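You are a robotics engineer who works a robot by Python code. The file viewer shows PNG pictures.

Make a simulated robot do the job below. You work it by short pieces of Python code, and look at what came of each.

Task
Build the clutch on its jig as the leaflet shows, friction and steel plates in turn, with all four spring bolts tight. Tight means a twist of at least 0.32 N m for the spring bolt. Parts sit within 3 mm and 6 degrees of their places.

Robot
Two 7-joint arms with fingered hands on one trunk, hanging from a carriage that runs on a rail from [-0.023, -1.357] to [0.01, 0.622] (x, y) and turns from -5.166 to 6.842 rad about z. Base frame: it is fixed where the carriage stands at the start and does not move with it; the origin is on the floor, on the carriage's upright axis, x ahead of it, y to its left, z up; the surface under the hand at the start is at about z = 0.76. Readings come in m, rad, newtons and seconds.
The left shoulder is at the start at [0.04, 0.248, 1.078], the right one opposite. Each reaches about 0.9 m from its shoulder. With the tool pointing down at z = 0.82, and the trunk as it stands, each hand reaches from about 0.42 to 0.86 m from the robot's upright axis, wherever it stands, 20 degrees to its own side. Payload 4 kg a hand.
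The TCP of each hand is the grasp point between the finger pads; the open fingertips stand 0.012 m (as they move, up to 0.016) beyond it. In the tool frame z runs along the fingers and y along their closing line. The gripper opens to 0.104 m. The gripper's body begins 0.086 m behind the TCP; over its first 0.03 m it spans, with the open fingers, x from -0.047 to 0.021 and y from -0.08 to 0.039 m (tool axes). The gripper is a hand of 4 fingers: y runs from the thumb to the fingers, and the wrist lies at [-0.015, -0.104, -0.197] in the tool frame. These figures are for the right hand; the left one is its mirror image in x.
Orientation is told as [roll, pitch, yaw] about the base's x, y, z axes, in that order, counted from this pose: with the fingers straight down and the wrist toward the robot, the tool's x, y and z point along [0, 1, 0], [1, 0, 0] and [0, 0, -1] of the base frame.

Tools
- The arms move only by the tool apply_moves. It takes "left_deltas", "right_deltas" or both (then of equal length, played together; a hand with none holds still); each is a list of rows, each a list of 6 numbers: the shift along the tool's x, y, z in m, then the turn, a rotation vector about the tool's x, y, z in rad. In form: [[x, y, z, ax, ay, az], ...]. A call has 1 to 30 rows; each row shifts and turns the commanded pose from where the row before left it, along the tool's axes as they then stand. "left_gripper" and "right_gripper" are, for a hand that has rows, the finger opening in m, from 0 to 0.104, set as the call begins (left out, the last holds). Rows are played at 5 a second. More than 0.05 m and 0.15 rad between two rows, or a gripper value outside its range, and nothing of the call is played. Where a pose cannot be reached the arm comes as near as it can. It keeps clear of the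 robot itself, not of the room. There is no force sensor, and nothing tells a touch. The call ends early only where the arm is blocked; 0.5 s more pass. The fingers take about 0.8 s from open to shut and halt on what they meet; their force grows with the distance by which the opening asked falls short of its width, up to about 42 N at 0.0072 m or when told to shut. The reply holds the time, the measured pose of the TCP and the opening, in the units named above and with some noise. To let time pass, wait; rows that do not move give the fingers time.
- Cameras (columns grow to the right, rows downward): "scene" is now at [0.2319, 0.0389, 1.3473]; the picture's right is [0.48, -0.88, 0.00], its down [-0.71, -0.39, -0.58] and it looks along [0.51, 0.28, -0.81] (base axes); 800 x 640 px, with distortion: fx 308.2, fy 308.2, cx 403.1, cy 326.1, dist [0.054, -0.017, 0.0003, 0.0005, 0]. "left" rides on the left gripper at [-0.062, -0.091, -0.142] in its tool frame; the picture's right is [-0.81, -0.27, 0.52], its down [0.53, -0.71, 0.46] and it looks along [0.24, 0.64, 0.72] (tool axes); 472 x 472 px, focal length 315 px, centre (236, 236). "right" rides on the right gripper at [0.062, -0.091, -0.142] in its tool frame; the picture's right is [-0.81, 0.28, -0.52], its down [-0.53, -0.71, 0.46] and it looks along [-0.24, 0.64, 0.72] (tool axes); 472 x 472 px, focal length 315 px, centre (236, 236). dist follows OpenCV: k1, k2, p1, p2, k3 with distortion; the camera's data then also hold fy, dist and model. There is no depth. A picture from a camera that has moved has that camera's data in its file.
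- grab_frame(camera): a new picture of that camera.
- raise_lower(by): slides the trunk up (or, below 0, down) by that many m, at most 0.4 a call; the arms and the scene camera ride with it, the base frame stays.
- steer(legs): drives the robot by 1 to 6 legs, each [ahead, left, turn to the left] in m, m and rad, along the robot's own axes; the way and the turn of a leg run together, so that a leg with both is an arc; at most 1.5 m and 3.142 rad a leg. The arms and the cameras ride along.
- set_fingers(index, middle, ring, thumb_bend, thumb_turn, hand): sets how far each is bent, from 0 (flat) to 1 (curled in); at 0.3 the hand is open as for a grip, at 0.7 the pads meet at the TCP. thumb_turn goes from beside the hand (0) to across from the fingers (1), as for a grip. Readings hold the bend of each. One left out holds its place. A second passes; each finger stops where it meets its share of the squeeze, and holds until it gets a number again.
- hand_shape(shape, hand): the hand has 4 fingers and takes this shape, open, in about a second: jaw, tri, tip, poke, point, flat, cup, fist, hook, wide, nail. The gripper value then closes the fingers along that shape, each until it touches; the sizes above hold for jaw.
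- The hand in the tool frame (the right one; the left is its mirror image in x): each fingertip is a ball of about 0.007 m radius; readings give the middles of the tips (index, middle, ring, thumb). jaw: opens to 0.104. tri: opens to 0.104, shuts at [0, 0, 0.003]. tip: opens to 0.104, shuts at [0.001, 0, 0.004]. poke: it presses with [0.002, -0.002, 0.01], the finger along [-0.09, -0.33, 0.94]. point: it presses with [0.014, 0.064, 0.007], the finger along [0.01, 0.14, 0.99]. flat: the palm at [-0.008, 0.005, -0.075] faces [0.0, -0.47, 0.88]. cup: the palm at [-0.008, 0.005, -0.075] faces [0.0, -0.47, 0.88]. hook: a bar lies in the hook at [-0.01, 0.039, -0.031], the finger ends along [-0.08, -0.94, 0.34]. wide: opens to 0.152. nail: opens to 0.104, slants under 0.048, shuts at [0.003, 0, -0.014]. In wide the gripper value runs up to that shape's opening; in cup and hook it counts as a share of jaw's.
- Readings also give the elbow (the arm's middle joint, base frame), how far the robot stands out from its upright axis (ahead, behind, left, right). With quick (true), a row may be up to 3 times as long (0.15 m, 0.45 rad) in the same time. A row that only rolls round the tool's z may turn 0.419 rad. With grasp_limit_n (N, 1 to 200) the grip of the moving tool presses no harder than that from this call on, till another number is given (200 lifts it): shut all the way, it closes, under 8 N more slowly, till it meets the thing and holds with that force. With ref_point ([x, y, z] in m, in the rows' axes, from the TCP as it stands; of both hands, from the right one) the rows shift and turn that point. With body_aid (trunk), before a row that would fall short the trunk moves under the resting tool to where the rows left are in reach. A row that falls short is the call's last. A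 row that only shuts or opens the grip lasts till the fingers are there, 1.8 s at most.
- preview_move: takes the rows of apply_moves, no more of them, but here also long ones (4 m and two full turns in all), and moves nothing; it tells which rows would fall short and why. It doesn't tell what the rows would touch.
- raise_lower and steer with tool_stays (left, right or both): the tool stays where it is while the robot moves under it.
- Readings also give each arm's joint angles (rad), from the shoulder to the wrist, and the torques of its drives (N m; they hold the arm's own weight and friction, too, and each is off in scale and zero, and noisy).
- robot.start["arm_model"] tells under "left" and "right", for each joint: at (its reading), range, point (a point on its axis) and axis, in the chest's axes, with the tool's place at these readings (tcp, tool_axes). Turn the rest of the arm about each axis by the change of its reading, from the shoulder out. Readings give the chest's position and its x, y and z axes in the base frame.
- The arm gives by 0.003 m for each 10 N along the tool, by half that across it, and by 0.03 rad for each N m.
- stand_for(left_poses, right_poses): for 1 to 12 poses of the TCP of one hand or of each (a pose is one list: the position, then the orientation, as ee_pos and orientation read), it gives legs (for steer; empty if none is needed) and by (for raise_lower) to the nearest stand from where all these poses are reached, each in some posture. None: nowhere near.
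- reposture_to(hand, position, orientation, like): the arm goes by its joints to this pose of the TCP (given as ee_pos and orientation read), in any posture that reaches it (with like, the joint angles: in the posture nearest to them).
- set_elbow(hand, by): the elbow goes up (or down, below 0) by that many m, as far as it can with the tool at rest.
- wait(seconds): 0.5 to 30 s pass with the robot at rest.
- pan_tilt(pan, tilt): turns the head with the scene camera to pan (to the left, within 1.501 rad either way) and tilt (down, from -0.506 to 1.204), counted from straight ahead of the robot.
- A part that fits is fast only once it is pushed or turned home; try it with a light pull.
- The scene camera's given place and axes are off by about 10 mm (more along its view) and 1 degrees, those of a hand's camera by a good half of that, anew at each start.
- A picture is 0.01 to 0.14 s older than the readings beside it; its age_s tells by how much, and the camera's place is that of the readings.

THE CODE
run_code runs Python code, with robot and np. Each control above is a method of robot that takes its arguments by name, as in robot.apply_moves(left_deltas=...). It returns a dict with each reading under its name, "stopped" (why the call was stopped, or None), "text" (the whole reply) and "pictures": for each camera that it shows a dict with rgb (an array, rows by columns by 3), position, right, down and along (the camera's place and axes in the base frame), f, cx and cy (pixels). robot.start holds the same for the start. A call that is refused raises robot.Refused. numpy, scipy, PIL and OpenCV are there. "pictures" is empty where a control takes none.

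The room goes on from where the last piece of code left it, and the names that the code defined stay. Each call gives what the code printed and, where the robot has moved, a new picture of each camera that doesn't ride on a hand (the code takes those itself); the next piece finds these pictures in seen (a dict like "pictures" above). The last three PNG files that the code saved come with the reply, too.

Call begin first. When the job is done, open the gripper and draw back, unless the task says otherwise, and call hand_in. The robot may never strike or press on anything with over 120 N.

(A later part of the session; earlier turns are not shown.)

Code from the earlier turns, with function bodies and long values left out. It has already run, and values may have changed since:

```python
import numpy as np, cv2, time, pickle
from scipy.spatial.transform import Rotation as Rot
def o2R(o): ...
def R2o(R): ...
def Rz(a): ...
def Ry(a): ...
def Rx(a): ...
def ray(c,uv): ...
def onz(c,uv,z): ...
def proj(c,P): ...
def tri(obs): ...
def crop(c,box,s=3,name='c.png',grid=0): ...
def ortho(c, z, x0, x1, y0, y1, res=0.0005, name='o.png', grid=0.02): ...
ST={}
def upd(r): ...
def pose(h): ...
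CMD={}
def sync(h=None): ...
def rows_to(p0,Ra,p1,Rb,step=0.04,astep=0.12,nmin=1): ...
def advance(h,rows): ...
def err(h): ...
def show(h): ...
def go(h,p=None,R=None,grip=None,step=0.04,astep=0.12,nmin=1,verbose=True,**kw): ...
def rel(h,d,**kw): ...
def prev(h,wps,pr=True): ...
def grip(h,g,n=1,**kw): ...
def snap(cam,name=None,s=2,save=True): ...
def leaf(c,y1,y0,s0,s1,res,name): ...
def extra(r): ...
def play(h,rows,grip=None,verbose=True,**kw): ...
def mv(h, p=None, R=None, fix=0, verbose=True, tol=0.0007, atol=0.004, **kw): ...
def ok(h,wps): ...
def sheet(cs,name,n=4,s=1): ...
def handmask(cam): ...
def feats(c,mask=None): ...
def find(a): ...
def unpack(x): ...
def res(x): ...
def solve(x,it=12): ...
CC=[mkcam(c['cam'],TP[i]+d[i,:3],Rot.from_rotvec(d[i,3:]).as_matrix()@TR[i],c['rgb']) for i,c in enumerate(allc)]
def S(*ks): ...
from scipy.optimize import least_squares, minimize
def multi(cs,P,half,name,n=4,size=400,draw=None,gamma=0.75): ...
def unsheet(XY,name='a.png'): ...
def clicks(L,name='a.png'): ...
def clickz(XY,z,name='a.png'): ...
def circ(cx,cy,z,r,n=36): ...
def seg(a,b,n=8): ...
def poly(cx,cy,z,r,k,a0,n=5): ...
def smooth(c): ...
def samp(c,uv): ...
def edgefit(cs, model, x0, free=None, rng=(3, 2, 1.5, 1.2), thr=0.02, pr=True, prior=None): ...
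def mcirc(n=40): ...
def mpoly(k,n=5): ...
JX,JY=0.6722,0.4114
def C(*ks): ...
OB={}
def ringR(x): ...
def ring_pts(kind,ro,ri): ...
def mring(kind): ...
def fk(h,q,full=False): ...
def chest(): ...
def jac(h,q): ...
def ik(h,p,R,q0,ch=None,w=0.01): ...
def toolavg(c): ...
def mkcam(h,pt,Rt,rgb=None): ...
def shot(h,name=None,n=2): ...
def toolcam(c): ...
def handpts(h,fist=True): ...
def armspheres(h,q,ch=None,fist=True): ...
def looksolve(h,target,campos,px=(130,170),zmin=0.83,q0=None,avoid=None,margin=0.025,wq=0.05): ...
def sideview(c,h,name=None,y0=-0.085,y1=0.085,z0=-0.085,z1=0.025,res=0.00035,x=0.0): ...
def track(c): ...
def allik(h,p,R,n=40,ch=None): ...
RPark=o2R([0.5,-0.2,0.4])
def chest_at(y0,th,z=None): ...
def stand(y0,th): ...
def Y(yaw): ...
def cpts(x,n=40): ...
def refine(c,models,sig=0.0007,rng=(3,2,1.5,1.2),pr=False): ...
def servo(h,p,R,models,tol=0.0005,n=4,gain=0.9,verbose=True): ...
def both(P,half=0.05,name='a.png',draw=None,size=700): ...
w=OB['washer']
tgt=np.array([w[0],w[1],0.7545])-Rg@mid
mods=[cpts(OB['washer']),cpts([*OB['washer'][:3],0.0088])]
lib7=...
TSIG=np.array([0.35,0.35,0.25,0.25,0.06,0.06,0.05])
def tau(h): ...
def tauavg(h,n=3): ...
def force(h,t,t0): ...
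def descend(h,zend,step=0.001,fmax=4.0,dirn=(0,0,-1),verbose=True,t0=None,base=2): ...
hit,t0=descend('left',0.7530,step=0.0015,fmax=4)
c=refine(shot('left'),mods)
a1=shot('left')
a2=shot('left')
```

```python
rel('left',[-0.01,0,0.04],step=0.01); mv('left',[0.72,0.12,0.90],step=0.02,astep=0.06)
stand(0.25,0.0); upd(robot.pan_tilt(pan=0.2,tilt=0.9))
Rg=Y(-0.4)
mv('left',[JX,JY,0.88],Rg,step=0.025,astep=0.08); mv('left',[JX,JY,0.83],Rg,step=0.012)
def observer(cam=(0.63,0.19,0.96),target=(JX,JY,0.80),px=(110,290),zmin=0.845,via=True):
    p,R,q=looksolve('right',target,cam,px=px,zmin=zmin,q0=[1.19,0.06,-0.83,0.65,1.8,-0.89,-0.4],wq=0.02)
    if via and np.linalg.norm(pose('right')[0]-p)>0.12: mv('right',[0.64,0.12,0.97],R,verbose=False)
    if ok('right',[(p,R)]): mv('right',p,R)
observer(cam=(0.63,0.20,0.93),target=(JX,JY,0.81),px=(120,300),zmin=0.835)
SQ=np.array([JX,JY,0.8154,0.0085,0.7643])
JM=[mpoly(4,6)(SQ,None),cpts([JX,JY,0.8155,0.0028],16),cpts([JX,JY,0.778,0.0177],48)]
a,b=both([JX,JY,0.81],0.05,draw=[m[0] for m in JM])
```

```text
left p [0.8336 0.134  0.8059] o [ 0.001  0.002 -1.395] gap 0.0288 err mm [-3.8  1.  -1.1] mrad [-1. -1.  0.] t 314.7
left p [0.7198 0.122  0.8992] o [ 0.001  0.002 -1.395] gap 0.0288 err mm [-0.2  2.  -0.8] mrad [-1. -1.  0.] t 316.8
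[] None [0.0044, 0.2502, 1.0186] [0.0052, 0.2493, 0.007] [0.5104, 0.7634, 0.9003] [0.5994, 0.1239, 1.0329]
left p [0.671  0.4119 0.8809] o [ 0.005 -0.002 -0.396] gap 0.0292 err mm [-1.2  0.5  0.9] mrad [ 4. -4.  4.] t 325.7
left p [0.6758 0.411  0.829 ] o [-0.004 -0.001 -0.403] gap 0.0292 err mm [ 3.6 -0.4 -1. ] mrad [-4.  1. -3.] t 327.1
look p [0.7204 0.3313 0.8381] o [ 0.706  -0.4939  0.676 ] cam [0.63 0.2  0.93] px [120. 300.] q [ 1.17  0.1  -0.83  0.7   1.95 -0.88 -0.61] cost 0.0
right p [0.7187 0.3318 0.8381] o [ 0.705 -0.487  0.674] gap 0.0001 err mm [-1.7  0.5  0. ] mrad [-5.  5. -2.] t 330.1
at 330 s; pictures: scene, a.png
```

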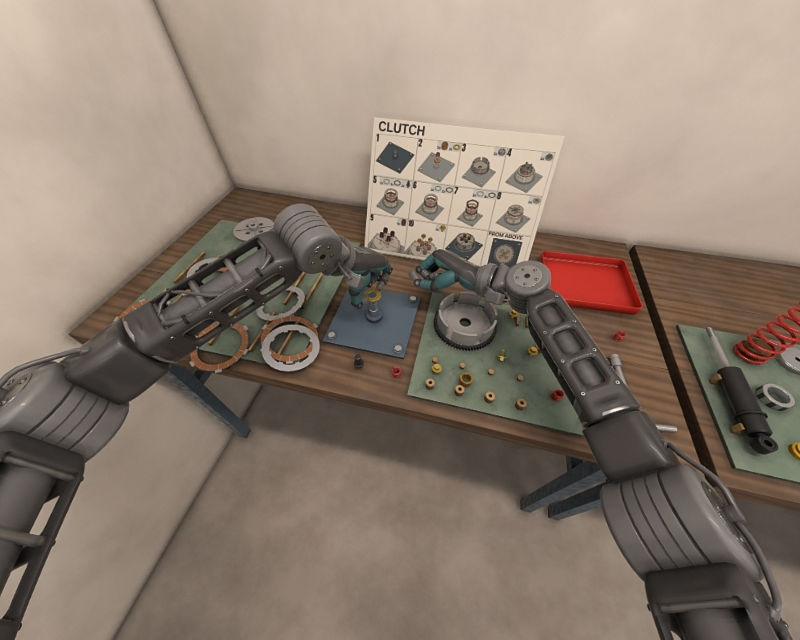

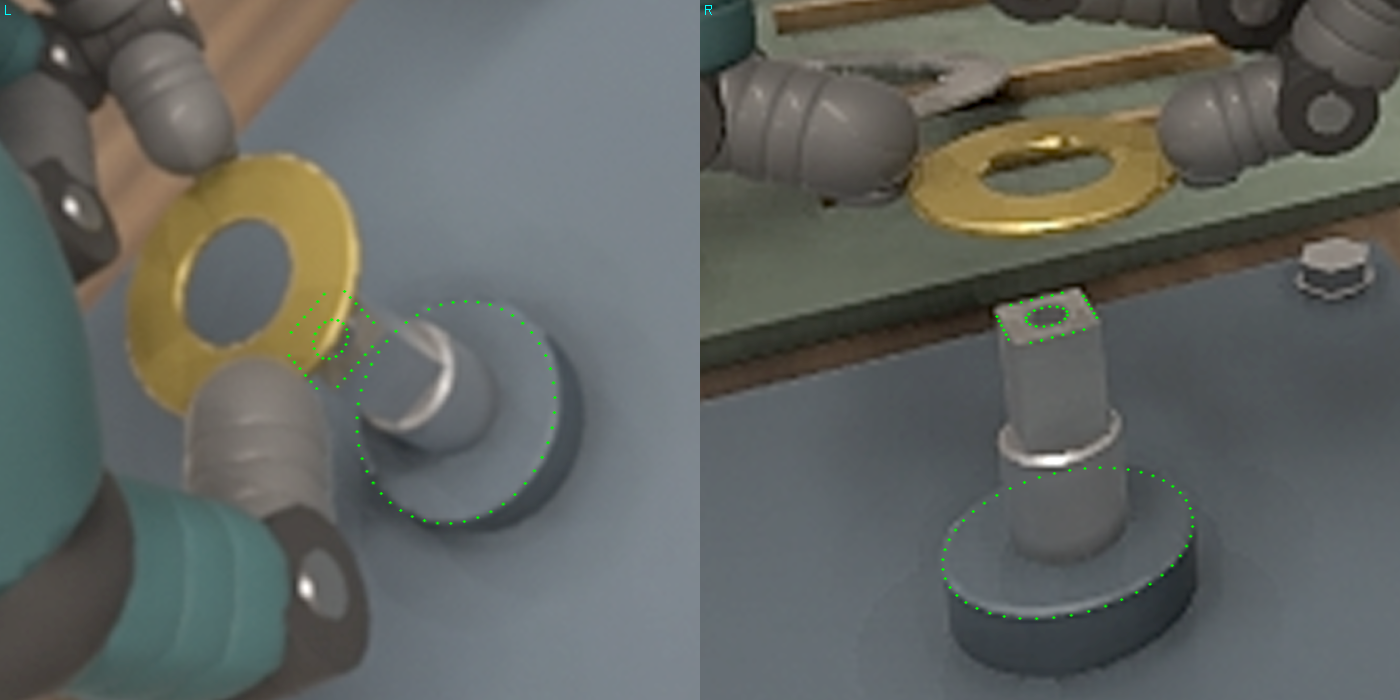

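```python
lib8=r'''
def tiltR(x): return Rot.from_rotvec([x[3],x[4],0]).as_matrix()@Rz(x[5])
def rigid(parts):
    # parts: function(c,x)->(P,T) in the object frame, or fixed (P,T)
    def mm(x,c):
        Pm,T=parts(c,x) if callable(parts) else parts
        R=tiltR(x);return x[:3]+Pm@R.T,T@R.T
    return mm
def cat(*L): return np.vstack([l[0] for l in L]),np.vstack([l[1] for l in L])
def x2T(x): return np.array(x[:3]),tiltR(x)
def T2x(p,R):
    z=R[:,2];ax=np.cross([0,0,1],z);s=np.linalg.norm(ax);rv=ax/(s+1e-12)*np.arctan2(s,z[2])
    Q=Rot.from_rotvec(rv).as_matrix().T@R
    return np.array([*p,rv[0],rv[1],np.arctan2(Q[1,0],Q[0,0])])
HELD={}
def heldfit(model,refs,free=(0,1,2,3,4),rng=(3,2,1.5,1.2),cams=('left','right'),pr=True,h='left',refsR=None,prior=(.003,.003,.003,.1,.1,.1)):
    cs=[refine(shot(k),refs if (k==h or refsR is None) else refsR) if refs else shot(k) for k in cams]
    pt,Rt=cs[0]['tool']; ph,Rh=HELD['T']
    x=edgefit(cs,model,T2x(pt+Rt@ph,Rt@Rh),free=list(free),rng=rng,pr=False,prior=prior)
    p,R=x2T(x); HELD['T']=(Rt.T@(p-pt),Rt.T@R); HELD['cs']=cs; HELD['x']=x
    if pr: print('  obj',np.round(x,4),'in hand',np.round(HELD['T'][0]*1000,1))
    return x
def moveobj(p,R=None,gain=1.0,h='left',step=0.004,astep=0.04,verbose=False):
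    # move so that the held object goes from its last fitted pose to p,R
    po,Ro=x2T(HELD['x']);pt,Rt=HELD['cs'][0]['tool']
    dR=np.eye(3) if R is None else R@Ro.T
    pn=po+(np.array(p)-po)*gain
    CMD[h]=(pt.copy(),Rt.copy())
    return go(h,pn+dR@(pt-po),dR@Rt,step=step,astep=astep,verbose=verbose)
def align(model,refs,p,yaw=None,tol=0.0004,ztol=0.001,ttol=0.02,ytol=0.008,n=6,gain=0.85,level=True,**kw):
    for i in range(n+1):
        x=heldfit(model,refs,**kw); e=np.array(p)-x[:3]
        tl=np.hypot(x[3],x[4]) if level else 0; ye=0 if yaw is None else yaw-x[5]
        if (np.linalg.norm(e[:2])<tol and abs(e[2])<ztol and tl<ttol and abs(ye)<ytol) or i==n: break
        R=None
        if tl>ttol or abs(ye)>ytol:
            R=Rz(x[5]+ye) if tl>ttol else Rz(ye)@tiltR(x)
        q=np.array(p,float)
        if abs(e[2])<ztol*0.7: q[2]=x[2]
        moveobj(q,R,gain if np.linalg.norm(e)<0.002 else 1.0)
    CMD['left']=tuple(v.copy() for v in HELD['cs'][0]['tool'])
    return x
def showheld(model,refs,half=0.04,name='a.png',P=None,size=750):
    cs=HELD['cs'];x=HELD['x']
    multi([(c['cam'],c) for c in cs],x[:3] if P is None else P,half,name,n=2,size=size,draw=[model(x,cs[-1])[0]]+[m[0] for m in refs])
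'''
open('lib8.py','w').write(lib8); exec(lib8)
mW=rigid(cat(cpts([0,0,0,0.0178],60),cpts([0,0,0,0.0088],40)))
HELD['T']=(np.array([-0.0015,-0.0005,-0.008]),Y(0).T)
x=heldfit(mW,JM,rng=(5,4,3,2,1.5,1.2)); x=heldfit(mW,JM)
showheld(mW,JM,P=[JX,JY,0.82])
```

```text
obj [ 0.6742  0.4119  0.8372  0.0268  0.0081 -0.4014] in hand [-1.3 -0.8 -8.3]
  obj [ 0.6742  0.4119  0.8372  0.0274  0.0076 -0.4014] in hand [-1.3 -0.8 -8.3]
at 330 s; pictures: a.png
```

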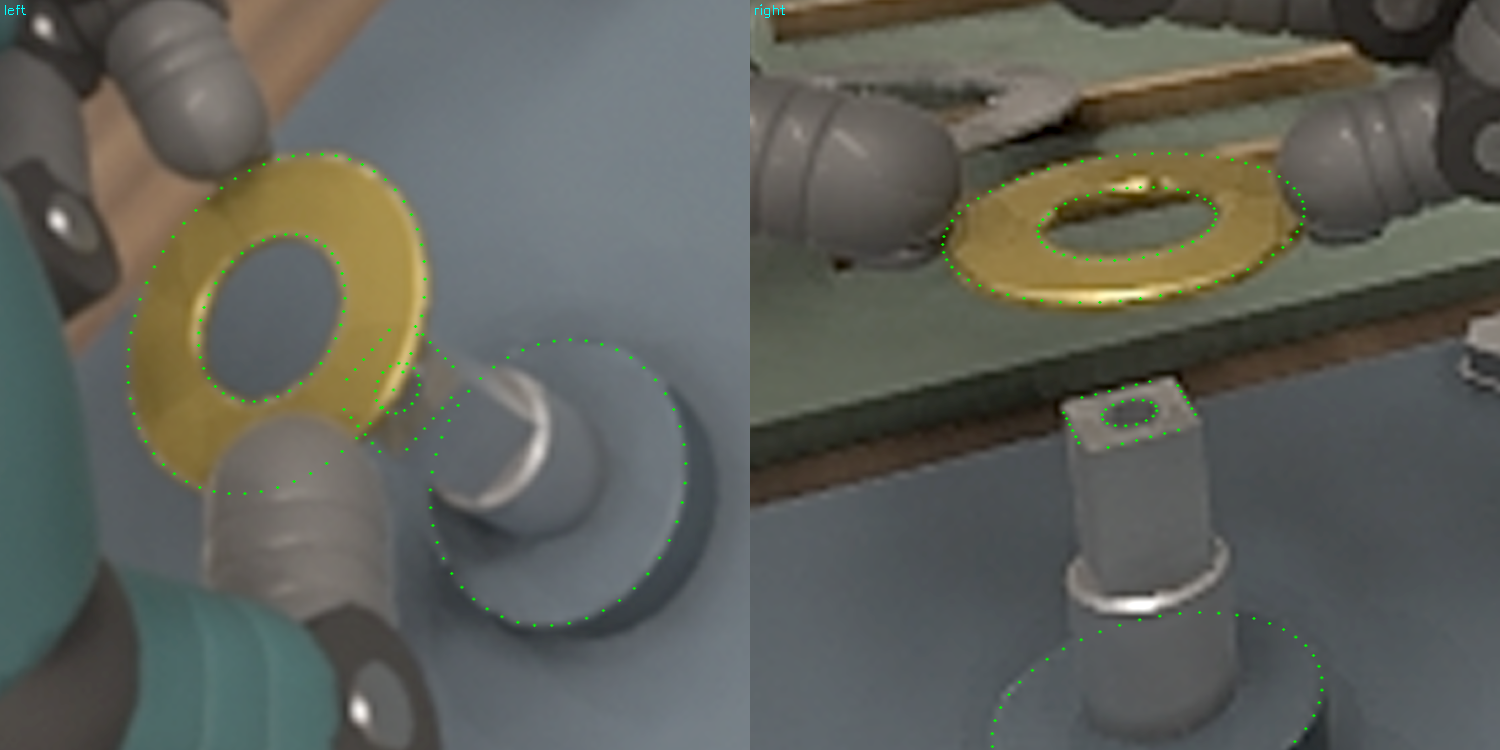

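```python
x=align(mW,JM,[JX,JY,0.824],ttol=0.012,n=2)
x=align(mW,JM,[JX,JY,0.8188],ttol=0.025,tol=0.0003,n=8)
showheld(mW,JM,P=[JX,JY,0.815],half=0.03)
```

```text
obj [ 0.6742  0.412   0.8372  0.0281  0.0069 -0.4014] in hand [-1.2 -0.8 -8.2]
  obj [ 0.672   0.41    0.8225 -0.0032 -0.0163 -0.4031] in hand [-0.9 -0.2 -7. ]
  obj [ 0.6729  0.4119  0.8229 -0.0186 -0.0059 -0.4035] in hand [-0.6  0.1 -6.3]
  obj [ 0.673   0.4119  0.8228 -0.0178 -0.0076 -0.4035] in hand [-0.6  0.2 -6.2]
  obj [ 0.6724  0.4115  0.8193 -0.001  -0.0182 -0.4034] in hand [-0.4  0.6 -5.8]
at 333 s; pictures: scene, a.png
```

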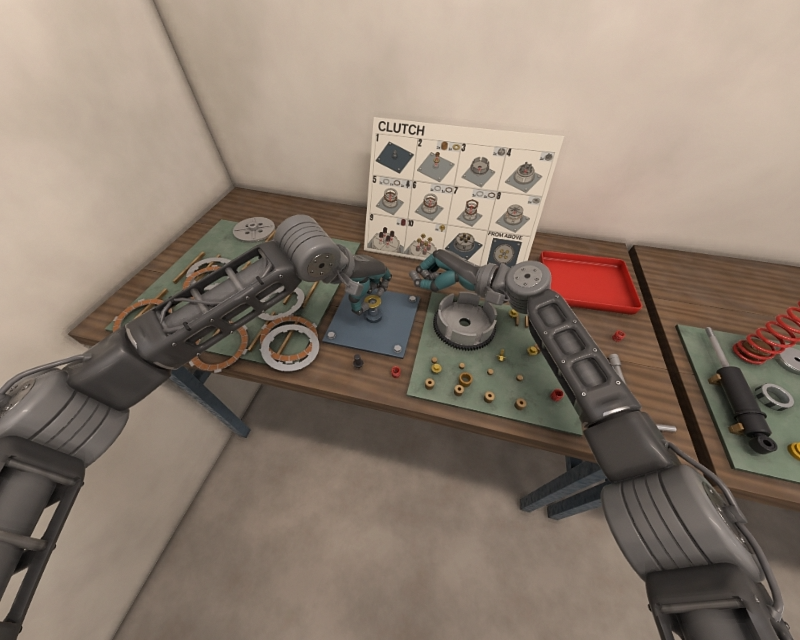

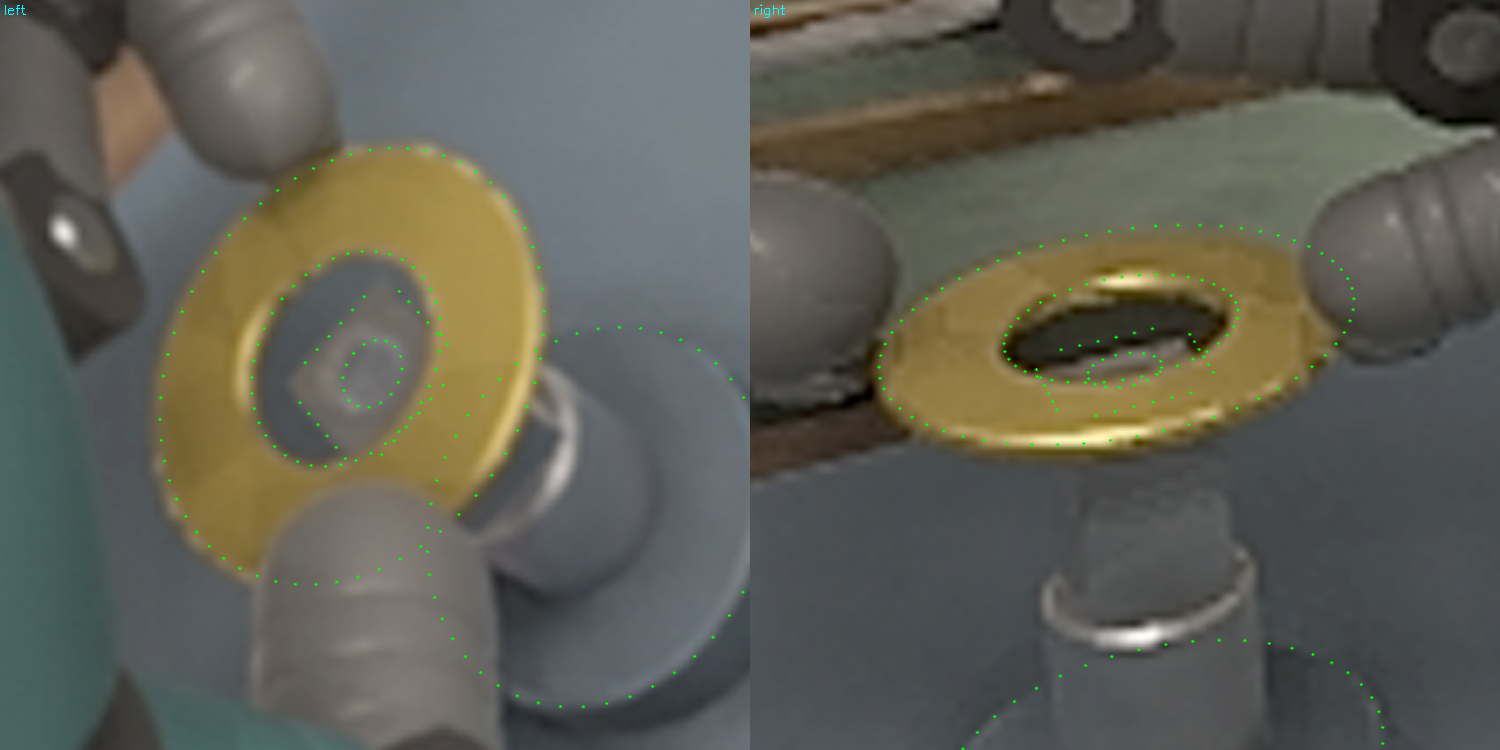

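```python
HB=[]
for gx,gy in ((0.744,0.485),(0.741,0.338),(0.600,0.486),(0.597,0.339)):
    cs=[c for c in CC if 8<proj(c,[gx,gy,0.772]).min() and proj(c,[gx,gy,0.772]).max()<464 and c['mask'][int(proj(c,[gx,gy,0.772])[1]),int(proj(c,[gx,gy,0.772])[0])]>0 and (np.array([gx,gy,0.77])-c['position'])@c['along']>0.1]
    y=edgefit(cs,mcirc(),[gx,gy,0.773,0.0068],free=[0,1],rng=(5,4,3,2),pr=False)
    best=None
    for a0 in (0,0.35,0.7):
        z=edgefit(cs,mpoly(6,3),[y[0],y[1],0.773,0.0075,a0],rng=(2,1.5,1.2,1),pr=True)
    HB.append(z)
multi(S(6,8,10,16,19,21),[JX,JY,0.77],0.125,'a.png',n=3,size=620,draw=[mpoly(6,3)(z,None)[0] for z in HB])
```

```text
fit [ 0.7453  0.4821  0.7741  0.0077 -0.0345] n 212 med 0.15
fit [ 0.7454  0.4822  0.7739  0.0078 -0.0003] n 212 med 0.12
fit [0.7453 0.4821 0.7741 0.0077 1.0049] n 212 med 0.14
fit [ 0.7429  0.3382  0.7739  0.0077 -0.0147] n 270 med 0.16
fit [ 0.743   0.3383  0.7739  0.0077 -0.0092] n 270 med 0.15
fit [0.7429 0.3382 0.7739 0.0077 1.0275] n 270 med 0.16
fit [ 0.6015  0.4846  0.774   0.0077 -0.0136] n 195 med 0.17
fit [ 0.6015  0.4846  0.774   0.0077 -0.0051] n 194 med 0.16
fit [0.6015 0.4846 0.774  0.0077 1.0313] n 194 med 0.17
fit [ 0.5989  0.3406  0.774   0.0077 -0.018 ] n 215 med 0.19
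fit [ 0.5989  0.3405  0.7739  0.0077 -0.0124] n 215 med 0.19
fit [0.5989 0.3406 0.774  0.0077 1.0275] n 215 med 0.19
at 333 s; pictures: a.png
```

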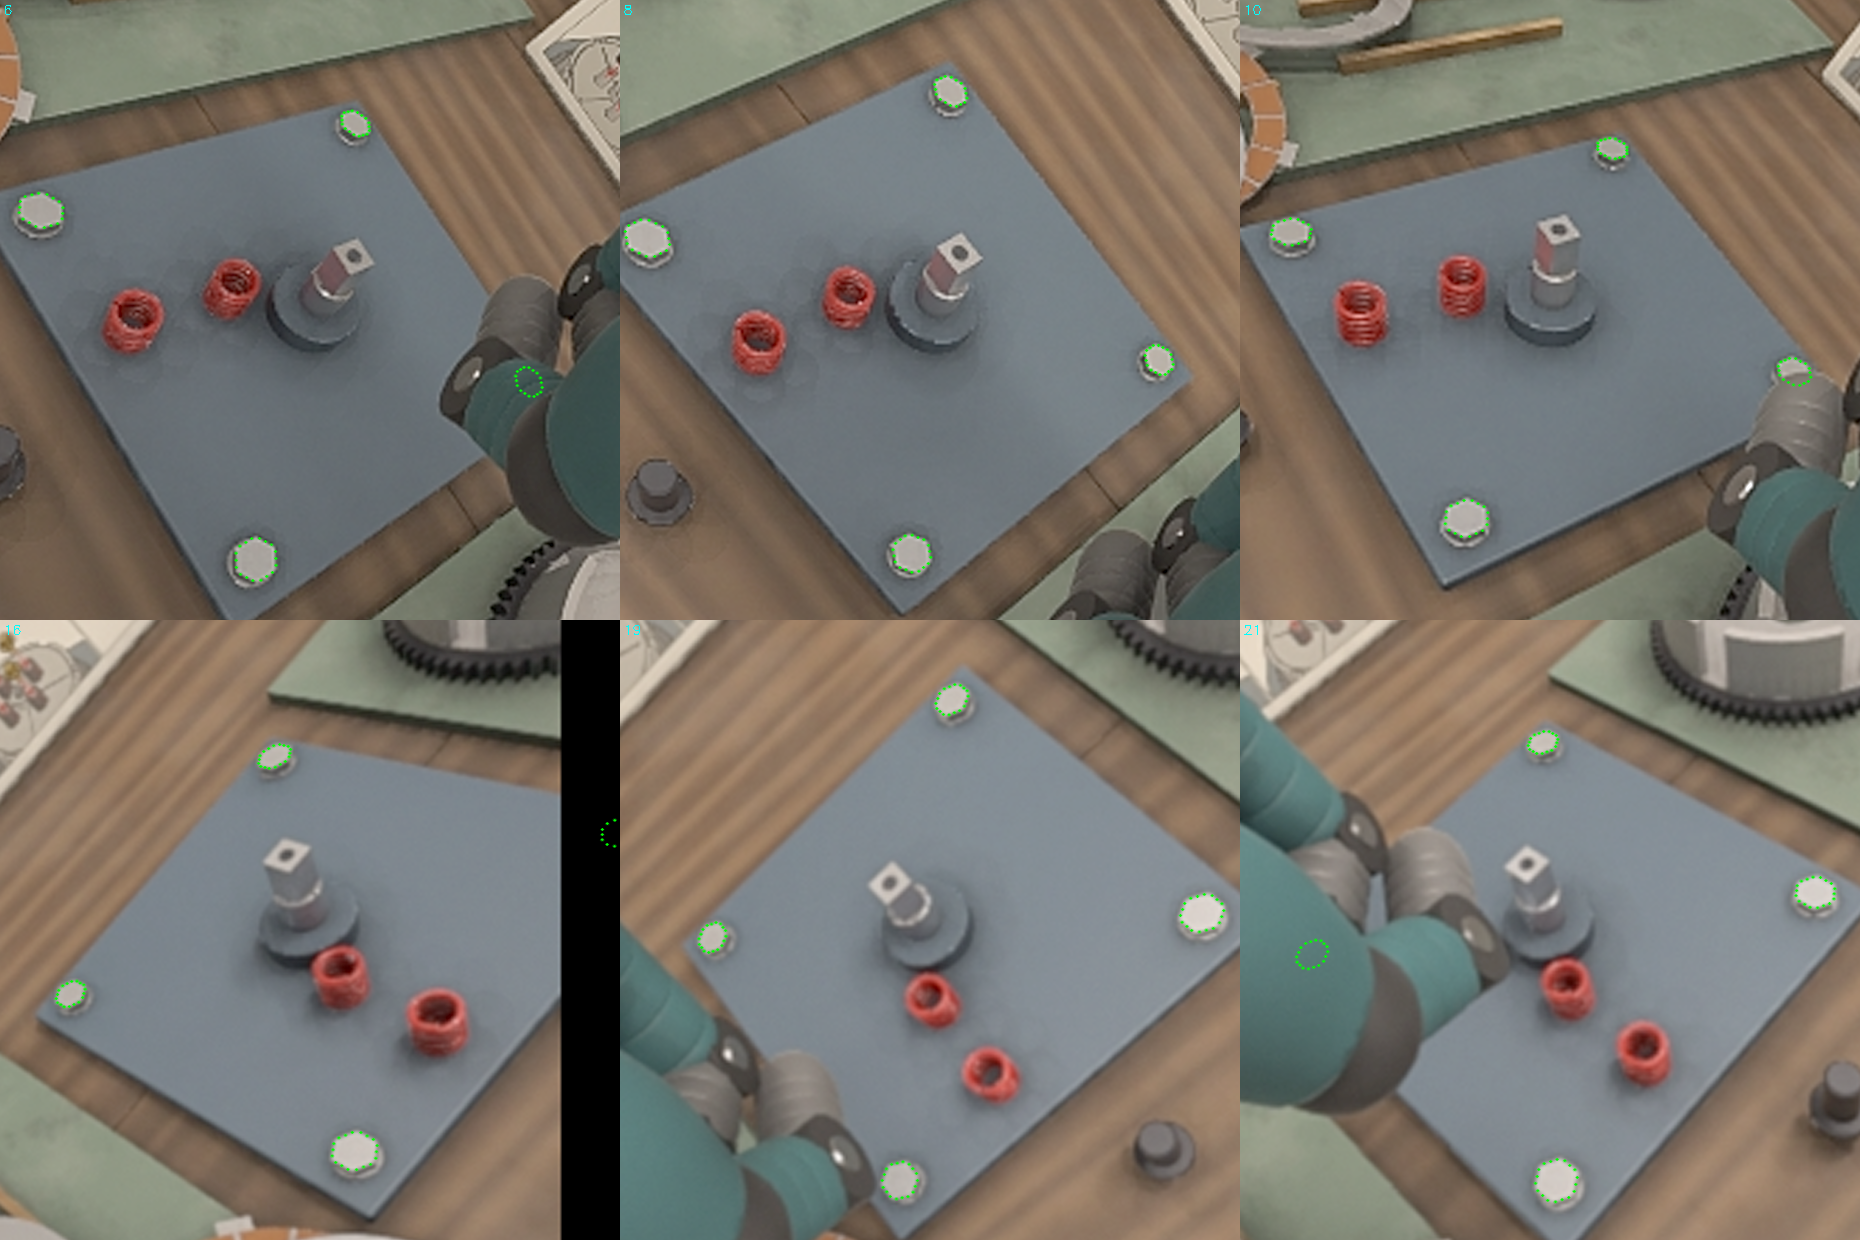

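```python
lib9=r'''
def edgeobs(c,Pm,T,R_,thr=0.02):
    uv=proj(c,Pm); t=proj(c,Pm+T*1e-4)-uv; t/=np.linalg.norm(t,axis=1,keepdims=True)+1e-12; nrm=np.stack([-t[:,1],t[:,0]],1)
    s=np.arange(-R_-0.5,R_+0.51,0.25); Qs=uv[:,None]+nrm[:,None]*s[None,:,None]
    g=np.linalg.norm(samp(c,Qs+nrm[:,None]*0.5)-samp(c,Qs-nrm[:,None]*0.5),axis=-1)
    k=(g*np.exp(-0.5*(s/(1.5*R_))**2)).argmax(1); ii=np.arange(len(k))
    okk=(k>0)&(k<len(s)-1)&(g[ii,k]>thr)&(uv.min(1)>3)&(uv.max(1)<468)
    if 'mask' in c: okk&=c['mask'][np.clip(uv[:,1].astype(int),0,471),np.clip(uv[:,0].astype(int),0,471)]>0
    k=np.clip(k,1,len(s)-2); a,b,cc=g[ii,k-1],g[ii,k],g[ii,k+1]; off=s[k]+0.25*np.clip(0.5*(a-cc)/(a-2*b+cc-1e-9),-1,1)
    return okk,uv+nrm*off[:,None],nrm,off
def refine(c,models,sig=0.0007,rng=(3,2,1.5,1.2,1.2),pr=False,minfrac=0.55):
    pt,Rt=c['tool']; x=np.zeros(6); use=list(range(len(models)))
    def cam(x):
        o=mkcam(c['cam'],pt+x[:3],Rot.from_rotvec(x[3:]).as_matrix()@Rt,c['rgb']); o['_g']=smooth(c)
        for k in ('mask','tips','q'):
            if k in c: o[k]=c[k]
        return o
    for it,R_ in enumerate(rng):
        o=cam(x); ob=[edgeobs(o,*m,R_) for m in models]
        fr=[np.mean(k[0]&(np.abs(k[3])<(0.7 if it>1 else 9))) for k in ob]
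        use=[i for i in range(len(models)) if fr[i]>(minfrac if it>1 else 0.5)]
        if not use: x=np.zeros(6); break
        Pm=np.vstack([models[i][0][ob[i][0]] for i in use]);q=np.vstack([ob[i][1][ob[i][0]] for i in use]);n=np.vstack([ob[i][2][ob[i][0]] for i in use])
        def f(x):
            r=((proj(cam(x),Pm)-q)*n).sum(1)
            return np.concatenate([np.sign(r)*np.sqrt(np.log1p((r/0.5)**2))*0.7,x[:3]/sig,x[3:]/0.0012])
        x=least_squares(f,x,x_scale=1e-3).x
    o=cam(x); o['use']=use; o['dx']=x
    if pr: print('  refine',c['cam'],np.round(x*1000,1),np.round(fr,2))
    return o
'''
open('lib9.py','w').write(lib9); exec(lib9)
BOLTS=[mpoly(6,4)(np.array([z[0],z[1],0.774,0.0077,-0.0175]),None) for z in HB]
JM=BOLTS+[cpts([JX,JY,0.778,0.0177],48)]
for k in ('left','right'): refine(shot(k),JM,pr=True)
HELD['T']=(np.array([-0.0013,-0.0008,-0.0083]),HELD['T'][1])
x=heldfit(mW,JM); showheld(mW,JM,P=[JX,JY,0.815],half=0.03); showheld(mW,JM,P=[JX,JY,0.79],half=0.14,name='b.png')
```

```text
refine left [ 0.1  0.6 -0.3  0.1  0.2  0.1] [0.   1.   0.   0.96 0.52]
  refine right [ 1.  -0.8 -0.4 -0.  -0.1 -0.2] [0.38 1.   1.   0.29 0.65]
  obj [ 0.6717  0.4114  0.8203  0.0004 -0.0073 -0.4032] in hand [-0.6  0.1 -6.7]
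at 333 s; pictures: a.png, b.png
```

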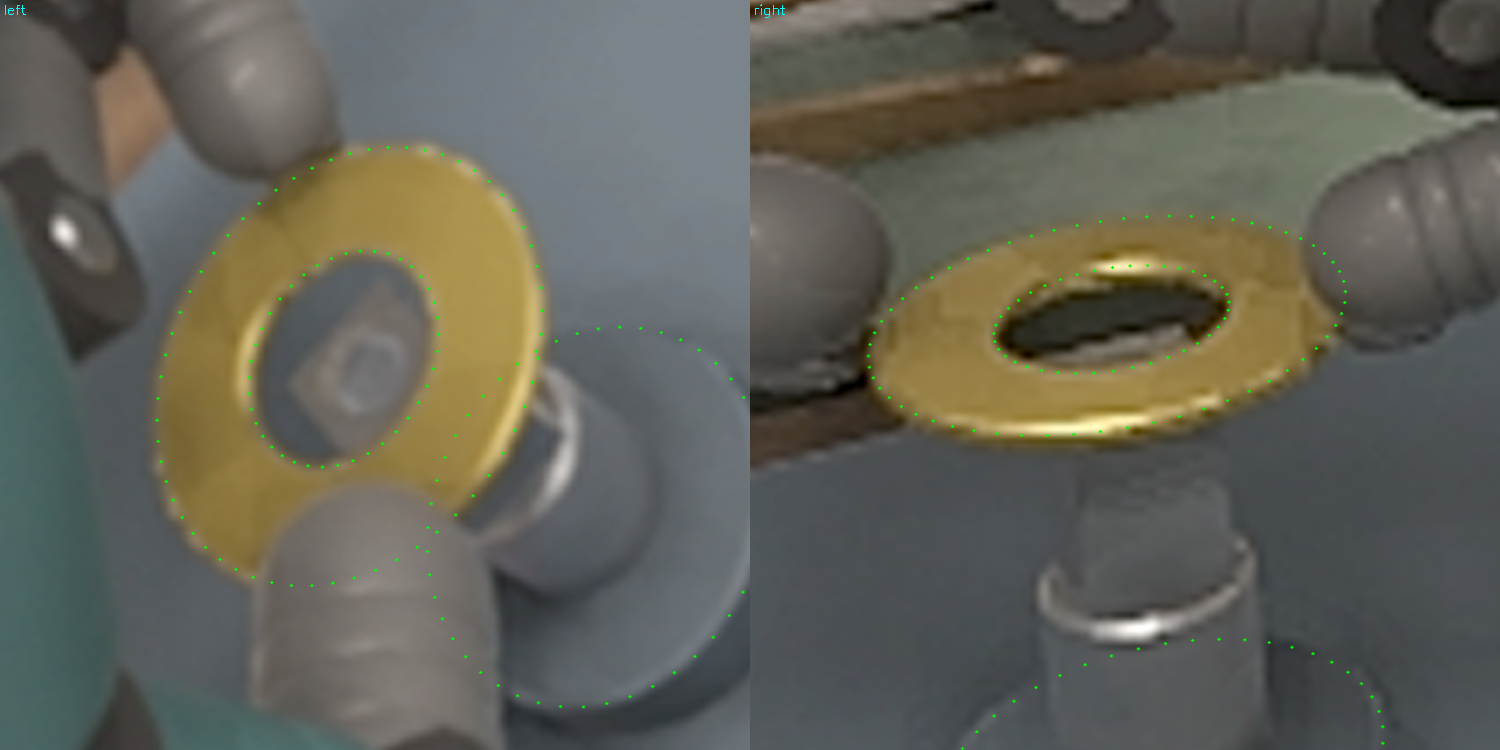

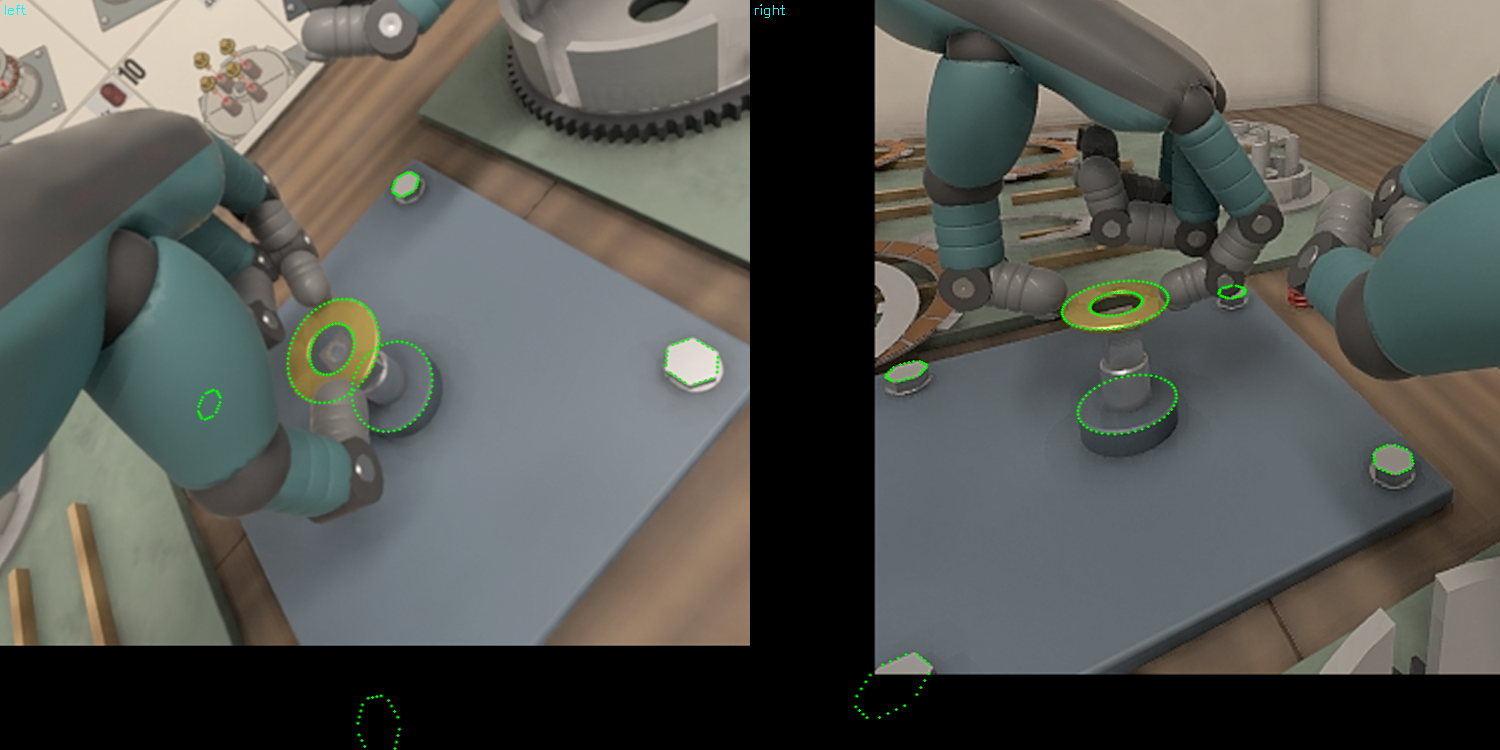

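```python
sqP,sqT=mpoly(4,6)(SQ,None)
JM=BOLTS+[cpts([JX,JY,0.778,0.0177],48),cpts([JX,JY,0.8155,0.0028],16)]+[(sqP[i*6:i*6+6],sqT[i*6:i*6+6]) for i in range(4)]
JMR=BOLTS+[cpts([JX,JY,0.778,0.0177],48)]
x=align(mW,JM,[JX,JY,0.8185],tol=0.0003,n=6,refsR=JMR); print(HELD['cs'][0]['use'])
hit,t0=descend('left',CMD['left'][0][2]-0.005,step=0.001,fmax=2)
x=heldfit(mW,JMR); showheld(mW,JMR,P=[JX,JY,0.815],half=0.03)
```

```text
obj [ 0.6717  0.4114  0.8203  0.0008 -0.0078 -0.4033] in hand [-0.6  0.1 -6.7]
  obj [ 0.672   0.4105  0.8192 -0.0025 -0.011  -0.4025] in hand [-0.5 -0.  -6.9]
  obj [ 0.6715  0.4123  0.8191 -0.0022 -0.0122 -0.4035] in hand [-0.6  0.  -6.8]
  obj [ 0.6716  0.4112  0.819   0.0012 -0.0084 -0.4031] in hand [-0.7 -0.2 -7. ]
  obj [ 0.6728  0.4115  0.8189  0.004  -0.0096 -0.4033] in hand [-0.7 -0.1 -7.1]
  obj [ 0.6718  0.4111  0.819   0.0004 -0.0108 -0.4037] in hand [-0.7 -0.1 -6.9]
  obj [ 0.6733  0.4119  0.8194  0.0007 -0.013  -0.4031] in hand [-0.6 -0.  -6.9]
[1, 3, 6, 9]
cmd z 0.8116 p [0.6727 0.4113 0.8111] F [-0. -0. -0.] tipz [-0.0143 -0.0531 -0.0152]
cmd z 0.8106 p [0.6742 0.4123 0.8106] F [0. 0. 0.] tipz [-0.0143 -0.0531 -0.0152]
cmd z 0.8096 p [0.6742 0.4123 0.8106] F [-0.1 -0.1  0.3] tipz [-0.0143 -0.0531 -0.0152]
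cmd z 0.8086 p [0.6727 0.4118 0.8081] F [-0.3 -0.2  0.3] tipz [-0.0143 -0.0531 -0.0152]
cmd z 0.8076 p [0.6725 0.4124 0.8074] F [ 0.2 -0.1 -0.3] tipz [-0.0143 -0.0531 -0.0153]
  obj [ 0.6729  0.4113  0.8147 -0.0714  0.0282 -0.4033] in hand [-0.9  0.  -7. ]
at 338 s; pictures: scene, a.png
```

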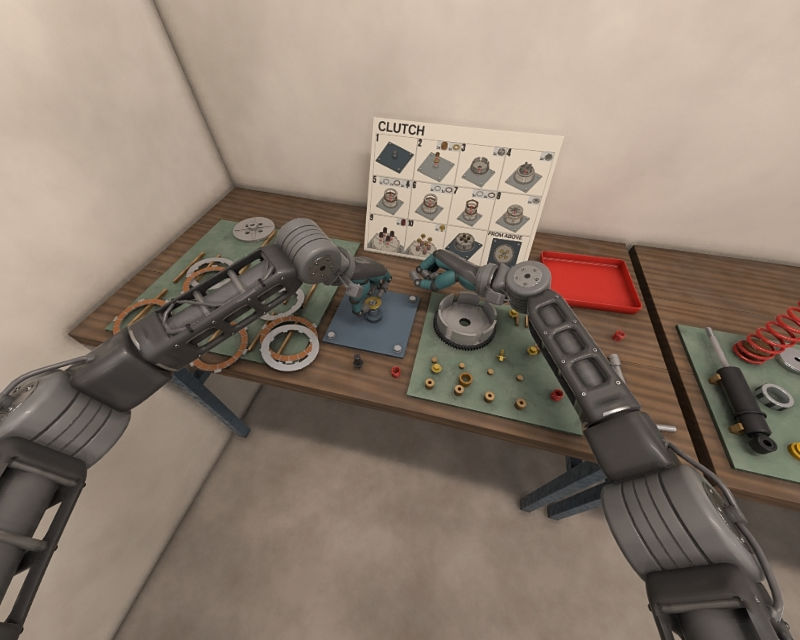

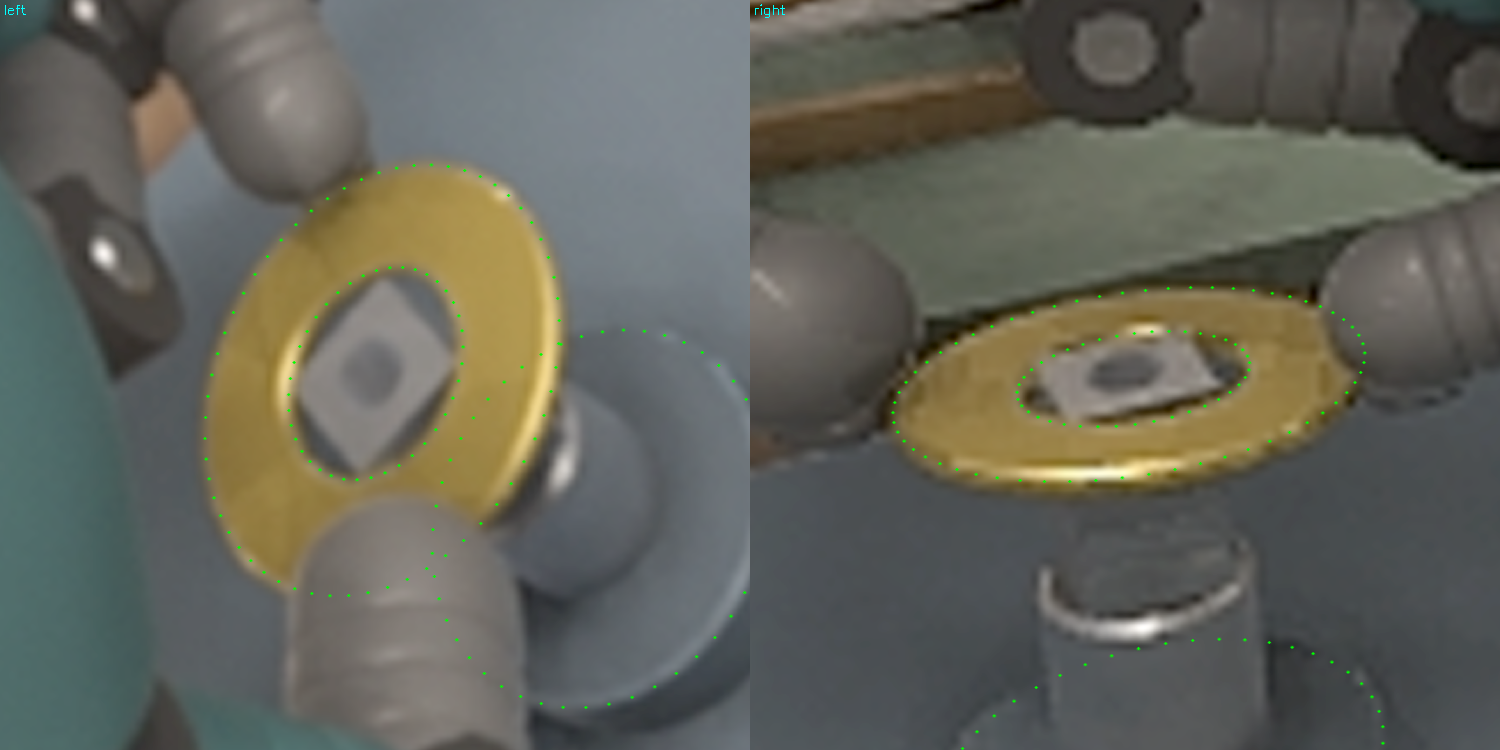

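```python
x=heldfit(mW,JMR); moveobj([JX,JY,x[2]-0.003],None)
hit,t0=descend('left',CMD['left'][0][2]-0.012,step=0.002,fmax=2)
x=heldfit(mW,JMR); showheld(mW,JMR,P=[JX,JY,0.80],half=0.035)
grip('left',0.046); upd(robot.wait(seconds=0.7))
a,b=both([JX,JY,0.795],0.04,'b.png')
```

```text
obj [ 0.6729  0.4113  0.8147 -0.0707  0.0294 -0.4033] in hand [-0.9  0.1 -7. ]
cmd z 0.8026 p [0.671  0.4113 0.802 ] F [-0. -0. -0.] tipz [-0.0143 -0.0531 -0.0153]
cmd z 0.8006 p [0.6717 0.4131 0.7999] F [0.  0.  0.1] tipz [-0.0143 -0.0531 -0.0153]
cmd z 0.7986 p [0.6717 0.4113 0.7989] F [-0.2  0.   0. ] tipz [-0.0143 -0.0531 -0.0153]
cmd z 0.7966 p [0.6724 0.4111 0.7959] F [-0.3  0.   0.4] tipz [-0.0143 -0.0531 -0.0153]
cmd z 0.7946 p [0.6724 0.4115 0.7959] F [-0.6  0.3  1. ] tipz [-0.0143 -0.0531 -0.0153]
cmd z 0.7926 p [0.6713 0.4127 0.7921] F [ 0.3 -0.4 -0.1] tipz [-0.0143 -0.0531 -0.0153]
  obj [ 0.6717  0.4116  0.7999 -0.0632  0.0299 -0.4034] in hand [-1.   0.1 -7.2]
left p [0.6713 0.4126 0.7921] o [-0.028  0.    -0.404] gap 0.0437 err mm [-1.1  0.5 -0.5] mrad [-0. -0. -1.] t 343.2
at 344 s; pictures: scene, a.png, b.png
```

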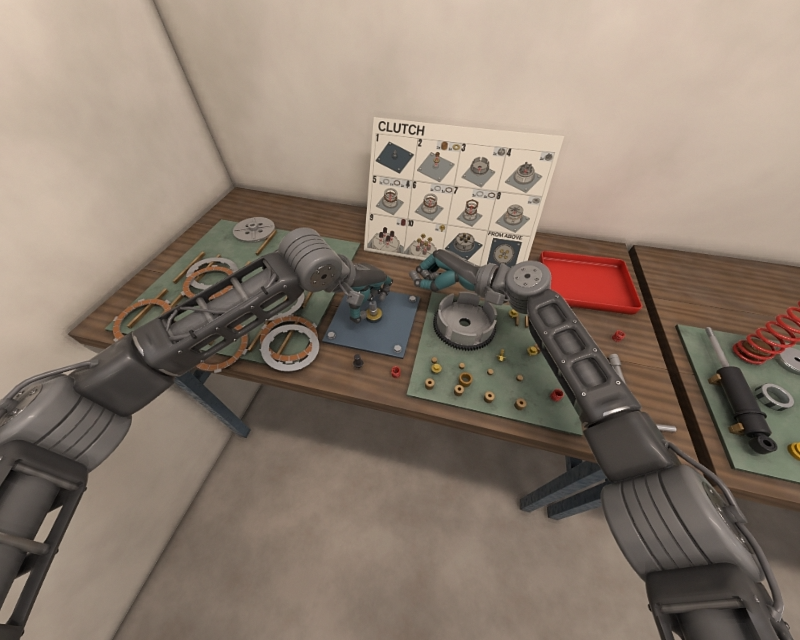

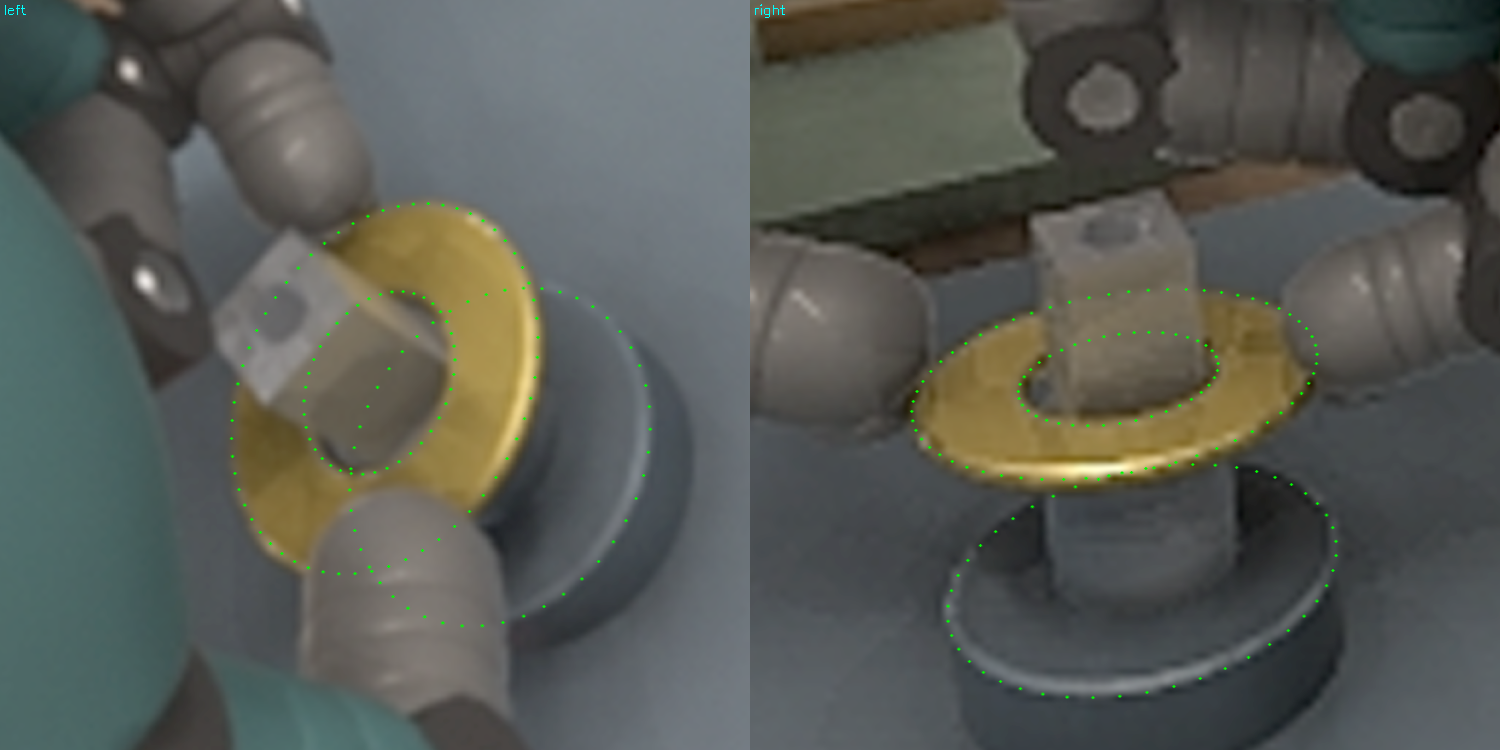

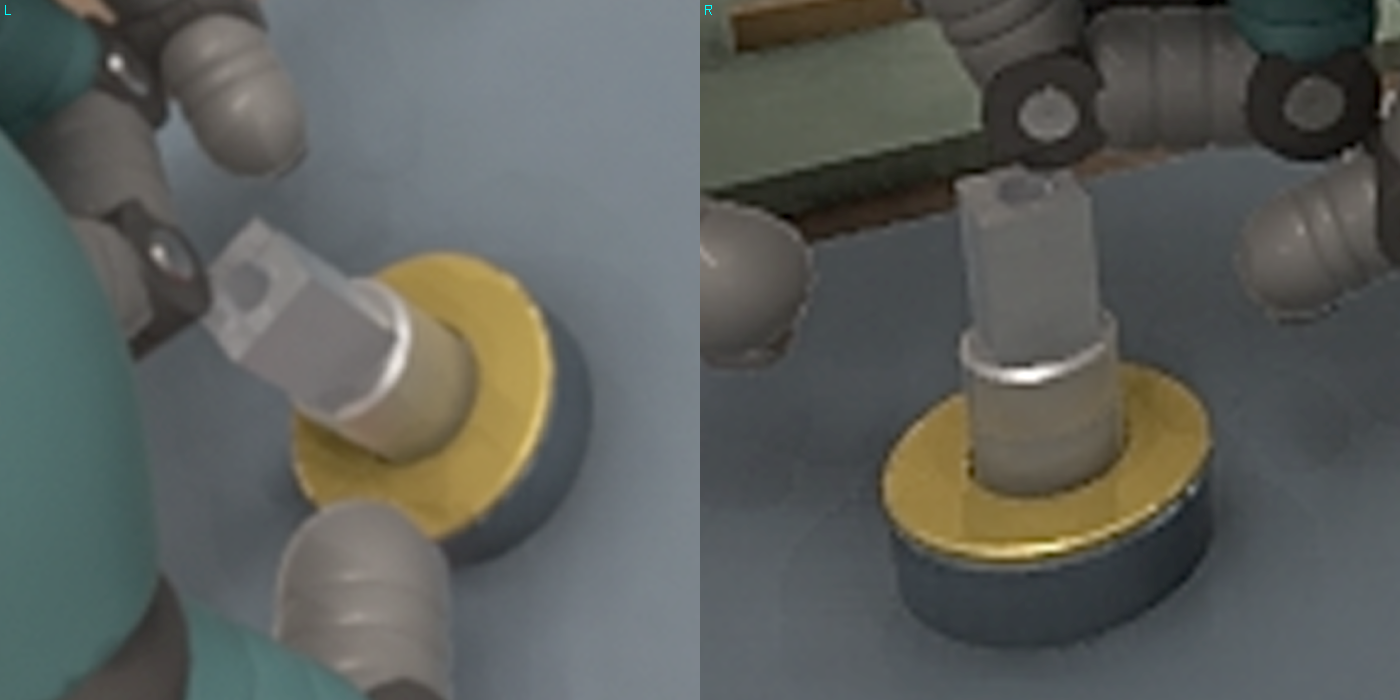

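```python
rel('left',[0,0,0.07],step=0.012)
mv('right',[0.64,0.12,0.97],verbose=False); mv('right',[0.58,-0.12,1.02],RPark)
mv('left',[0.62,0.33,0.90],Y(-0.9))
upd(robot.hand_shape(shape='tri',hand='left')); grip('left',0.034,grasp_limit_n=200); upd(robot.wait(seconds=0.5)); print(ST['left_fingertips'])
bu=OB['bush']; Rg=Y(-1.25); tgt=np.array([bu[0],bu[1],0.782])-Rg@np.array([0,0.0005,0])
print(ok('left',[(tgt+[0,0,0.08],Rg),(tgt,Rg)]))
mv('left',tgt+[0,0,0.08],Rg); mv('left',tgt+[0,0,0.025],Rg,step=0.012)
mods=[cpts([bu[0],bu[1],0.7828,0.0088]),cpts([bu[0],bu[1],0.7826,0.0117]),cpts([*OB['hold2'],0.0032],16),cpts([*OB['hold2'],0.009],24),cpts([*OB['hold1'],0.0032],16)]
c=servo('left',tgt+[0,0,0.02],Rg,mods,tol=0.0007,n=3); print(c['use'])
multi([('L',c)],[bu[0],bu[1],0.785],0.06,'b.png',size=700,draw=[m[0] for m in mods])
```

```text
left p [0.6711 0.4122 0.8619] o [-0.028  0.    -0.404] gap 0.0438 err mm [-1.3  0.1 -0.7] mrad [-0. -0. -1.] t 345.6
right p [ 0.5772 -0.1187  1.02  ] o [ 0.502 -0.201  0.396] gap 0.0001 err mm [-2.8  1.3 -0. ] mrad [ 2. -0. -4.] t 349.7
left p [0.6222 0.327  0.8996] o [-0.002 -0.006 -0.9  ] gap 0.0438 err mm [ 2.2 -3.  -0.4] mrad [-6. -2. -0.] t 351.0
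left p [0.6222 0.3274 0.8996] o [-0.002 -0.007 -0.9  ] gap 0.0321 err mm [ 2.2 -2.6 -0.4] mrad [-7. -3. -0.] t 353.7
[[-0.008, 0.0235, 0.0046], [0.0095, 0.024, 0.0045], [0.0248, -0.0071, -0.0547], [-0.0005, -0.0251, 0.0032]]
True
left p [0.5565 0.199  0.8627] o [-0.002  0.006 -1.25 ] gap 0.0329 err mm [ 1.  -0.4  0.7] mrad [5. 4. 0.] t 355.5
left p [0.5546 0.1996 0.8075] o [-0.003 -0.005 -1.247] gap 0.0329 err mm [-0.9  0.2  0.5] mrad [-6.  1.  3.] t 357.0
  servo err mm [0.  0.7 5.6] mrad [-5.  2.  2.]
  servo err mm [-1.1  1.   2.5] mrad [ 6. -6.  2.]
  servo err mm [-0.4 -0.3 -0.3] mrad [-5.  3.  3.]
[0, 1, 2, 4]
at 358 s; pictures: scene, b.png
```

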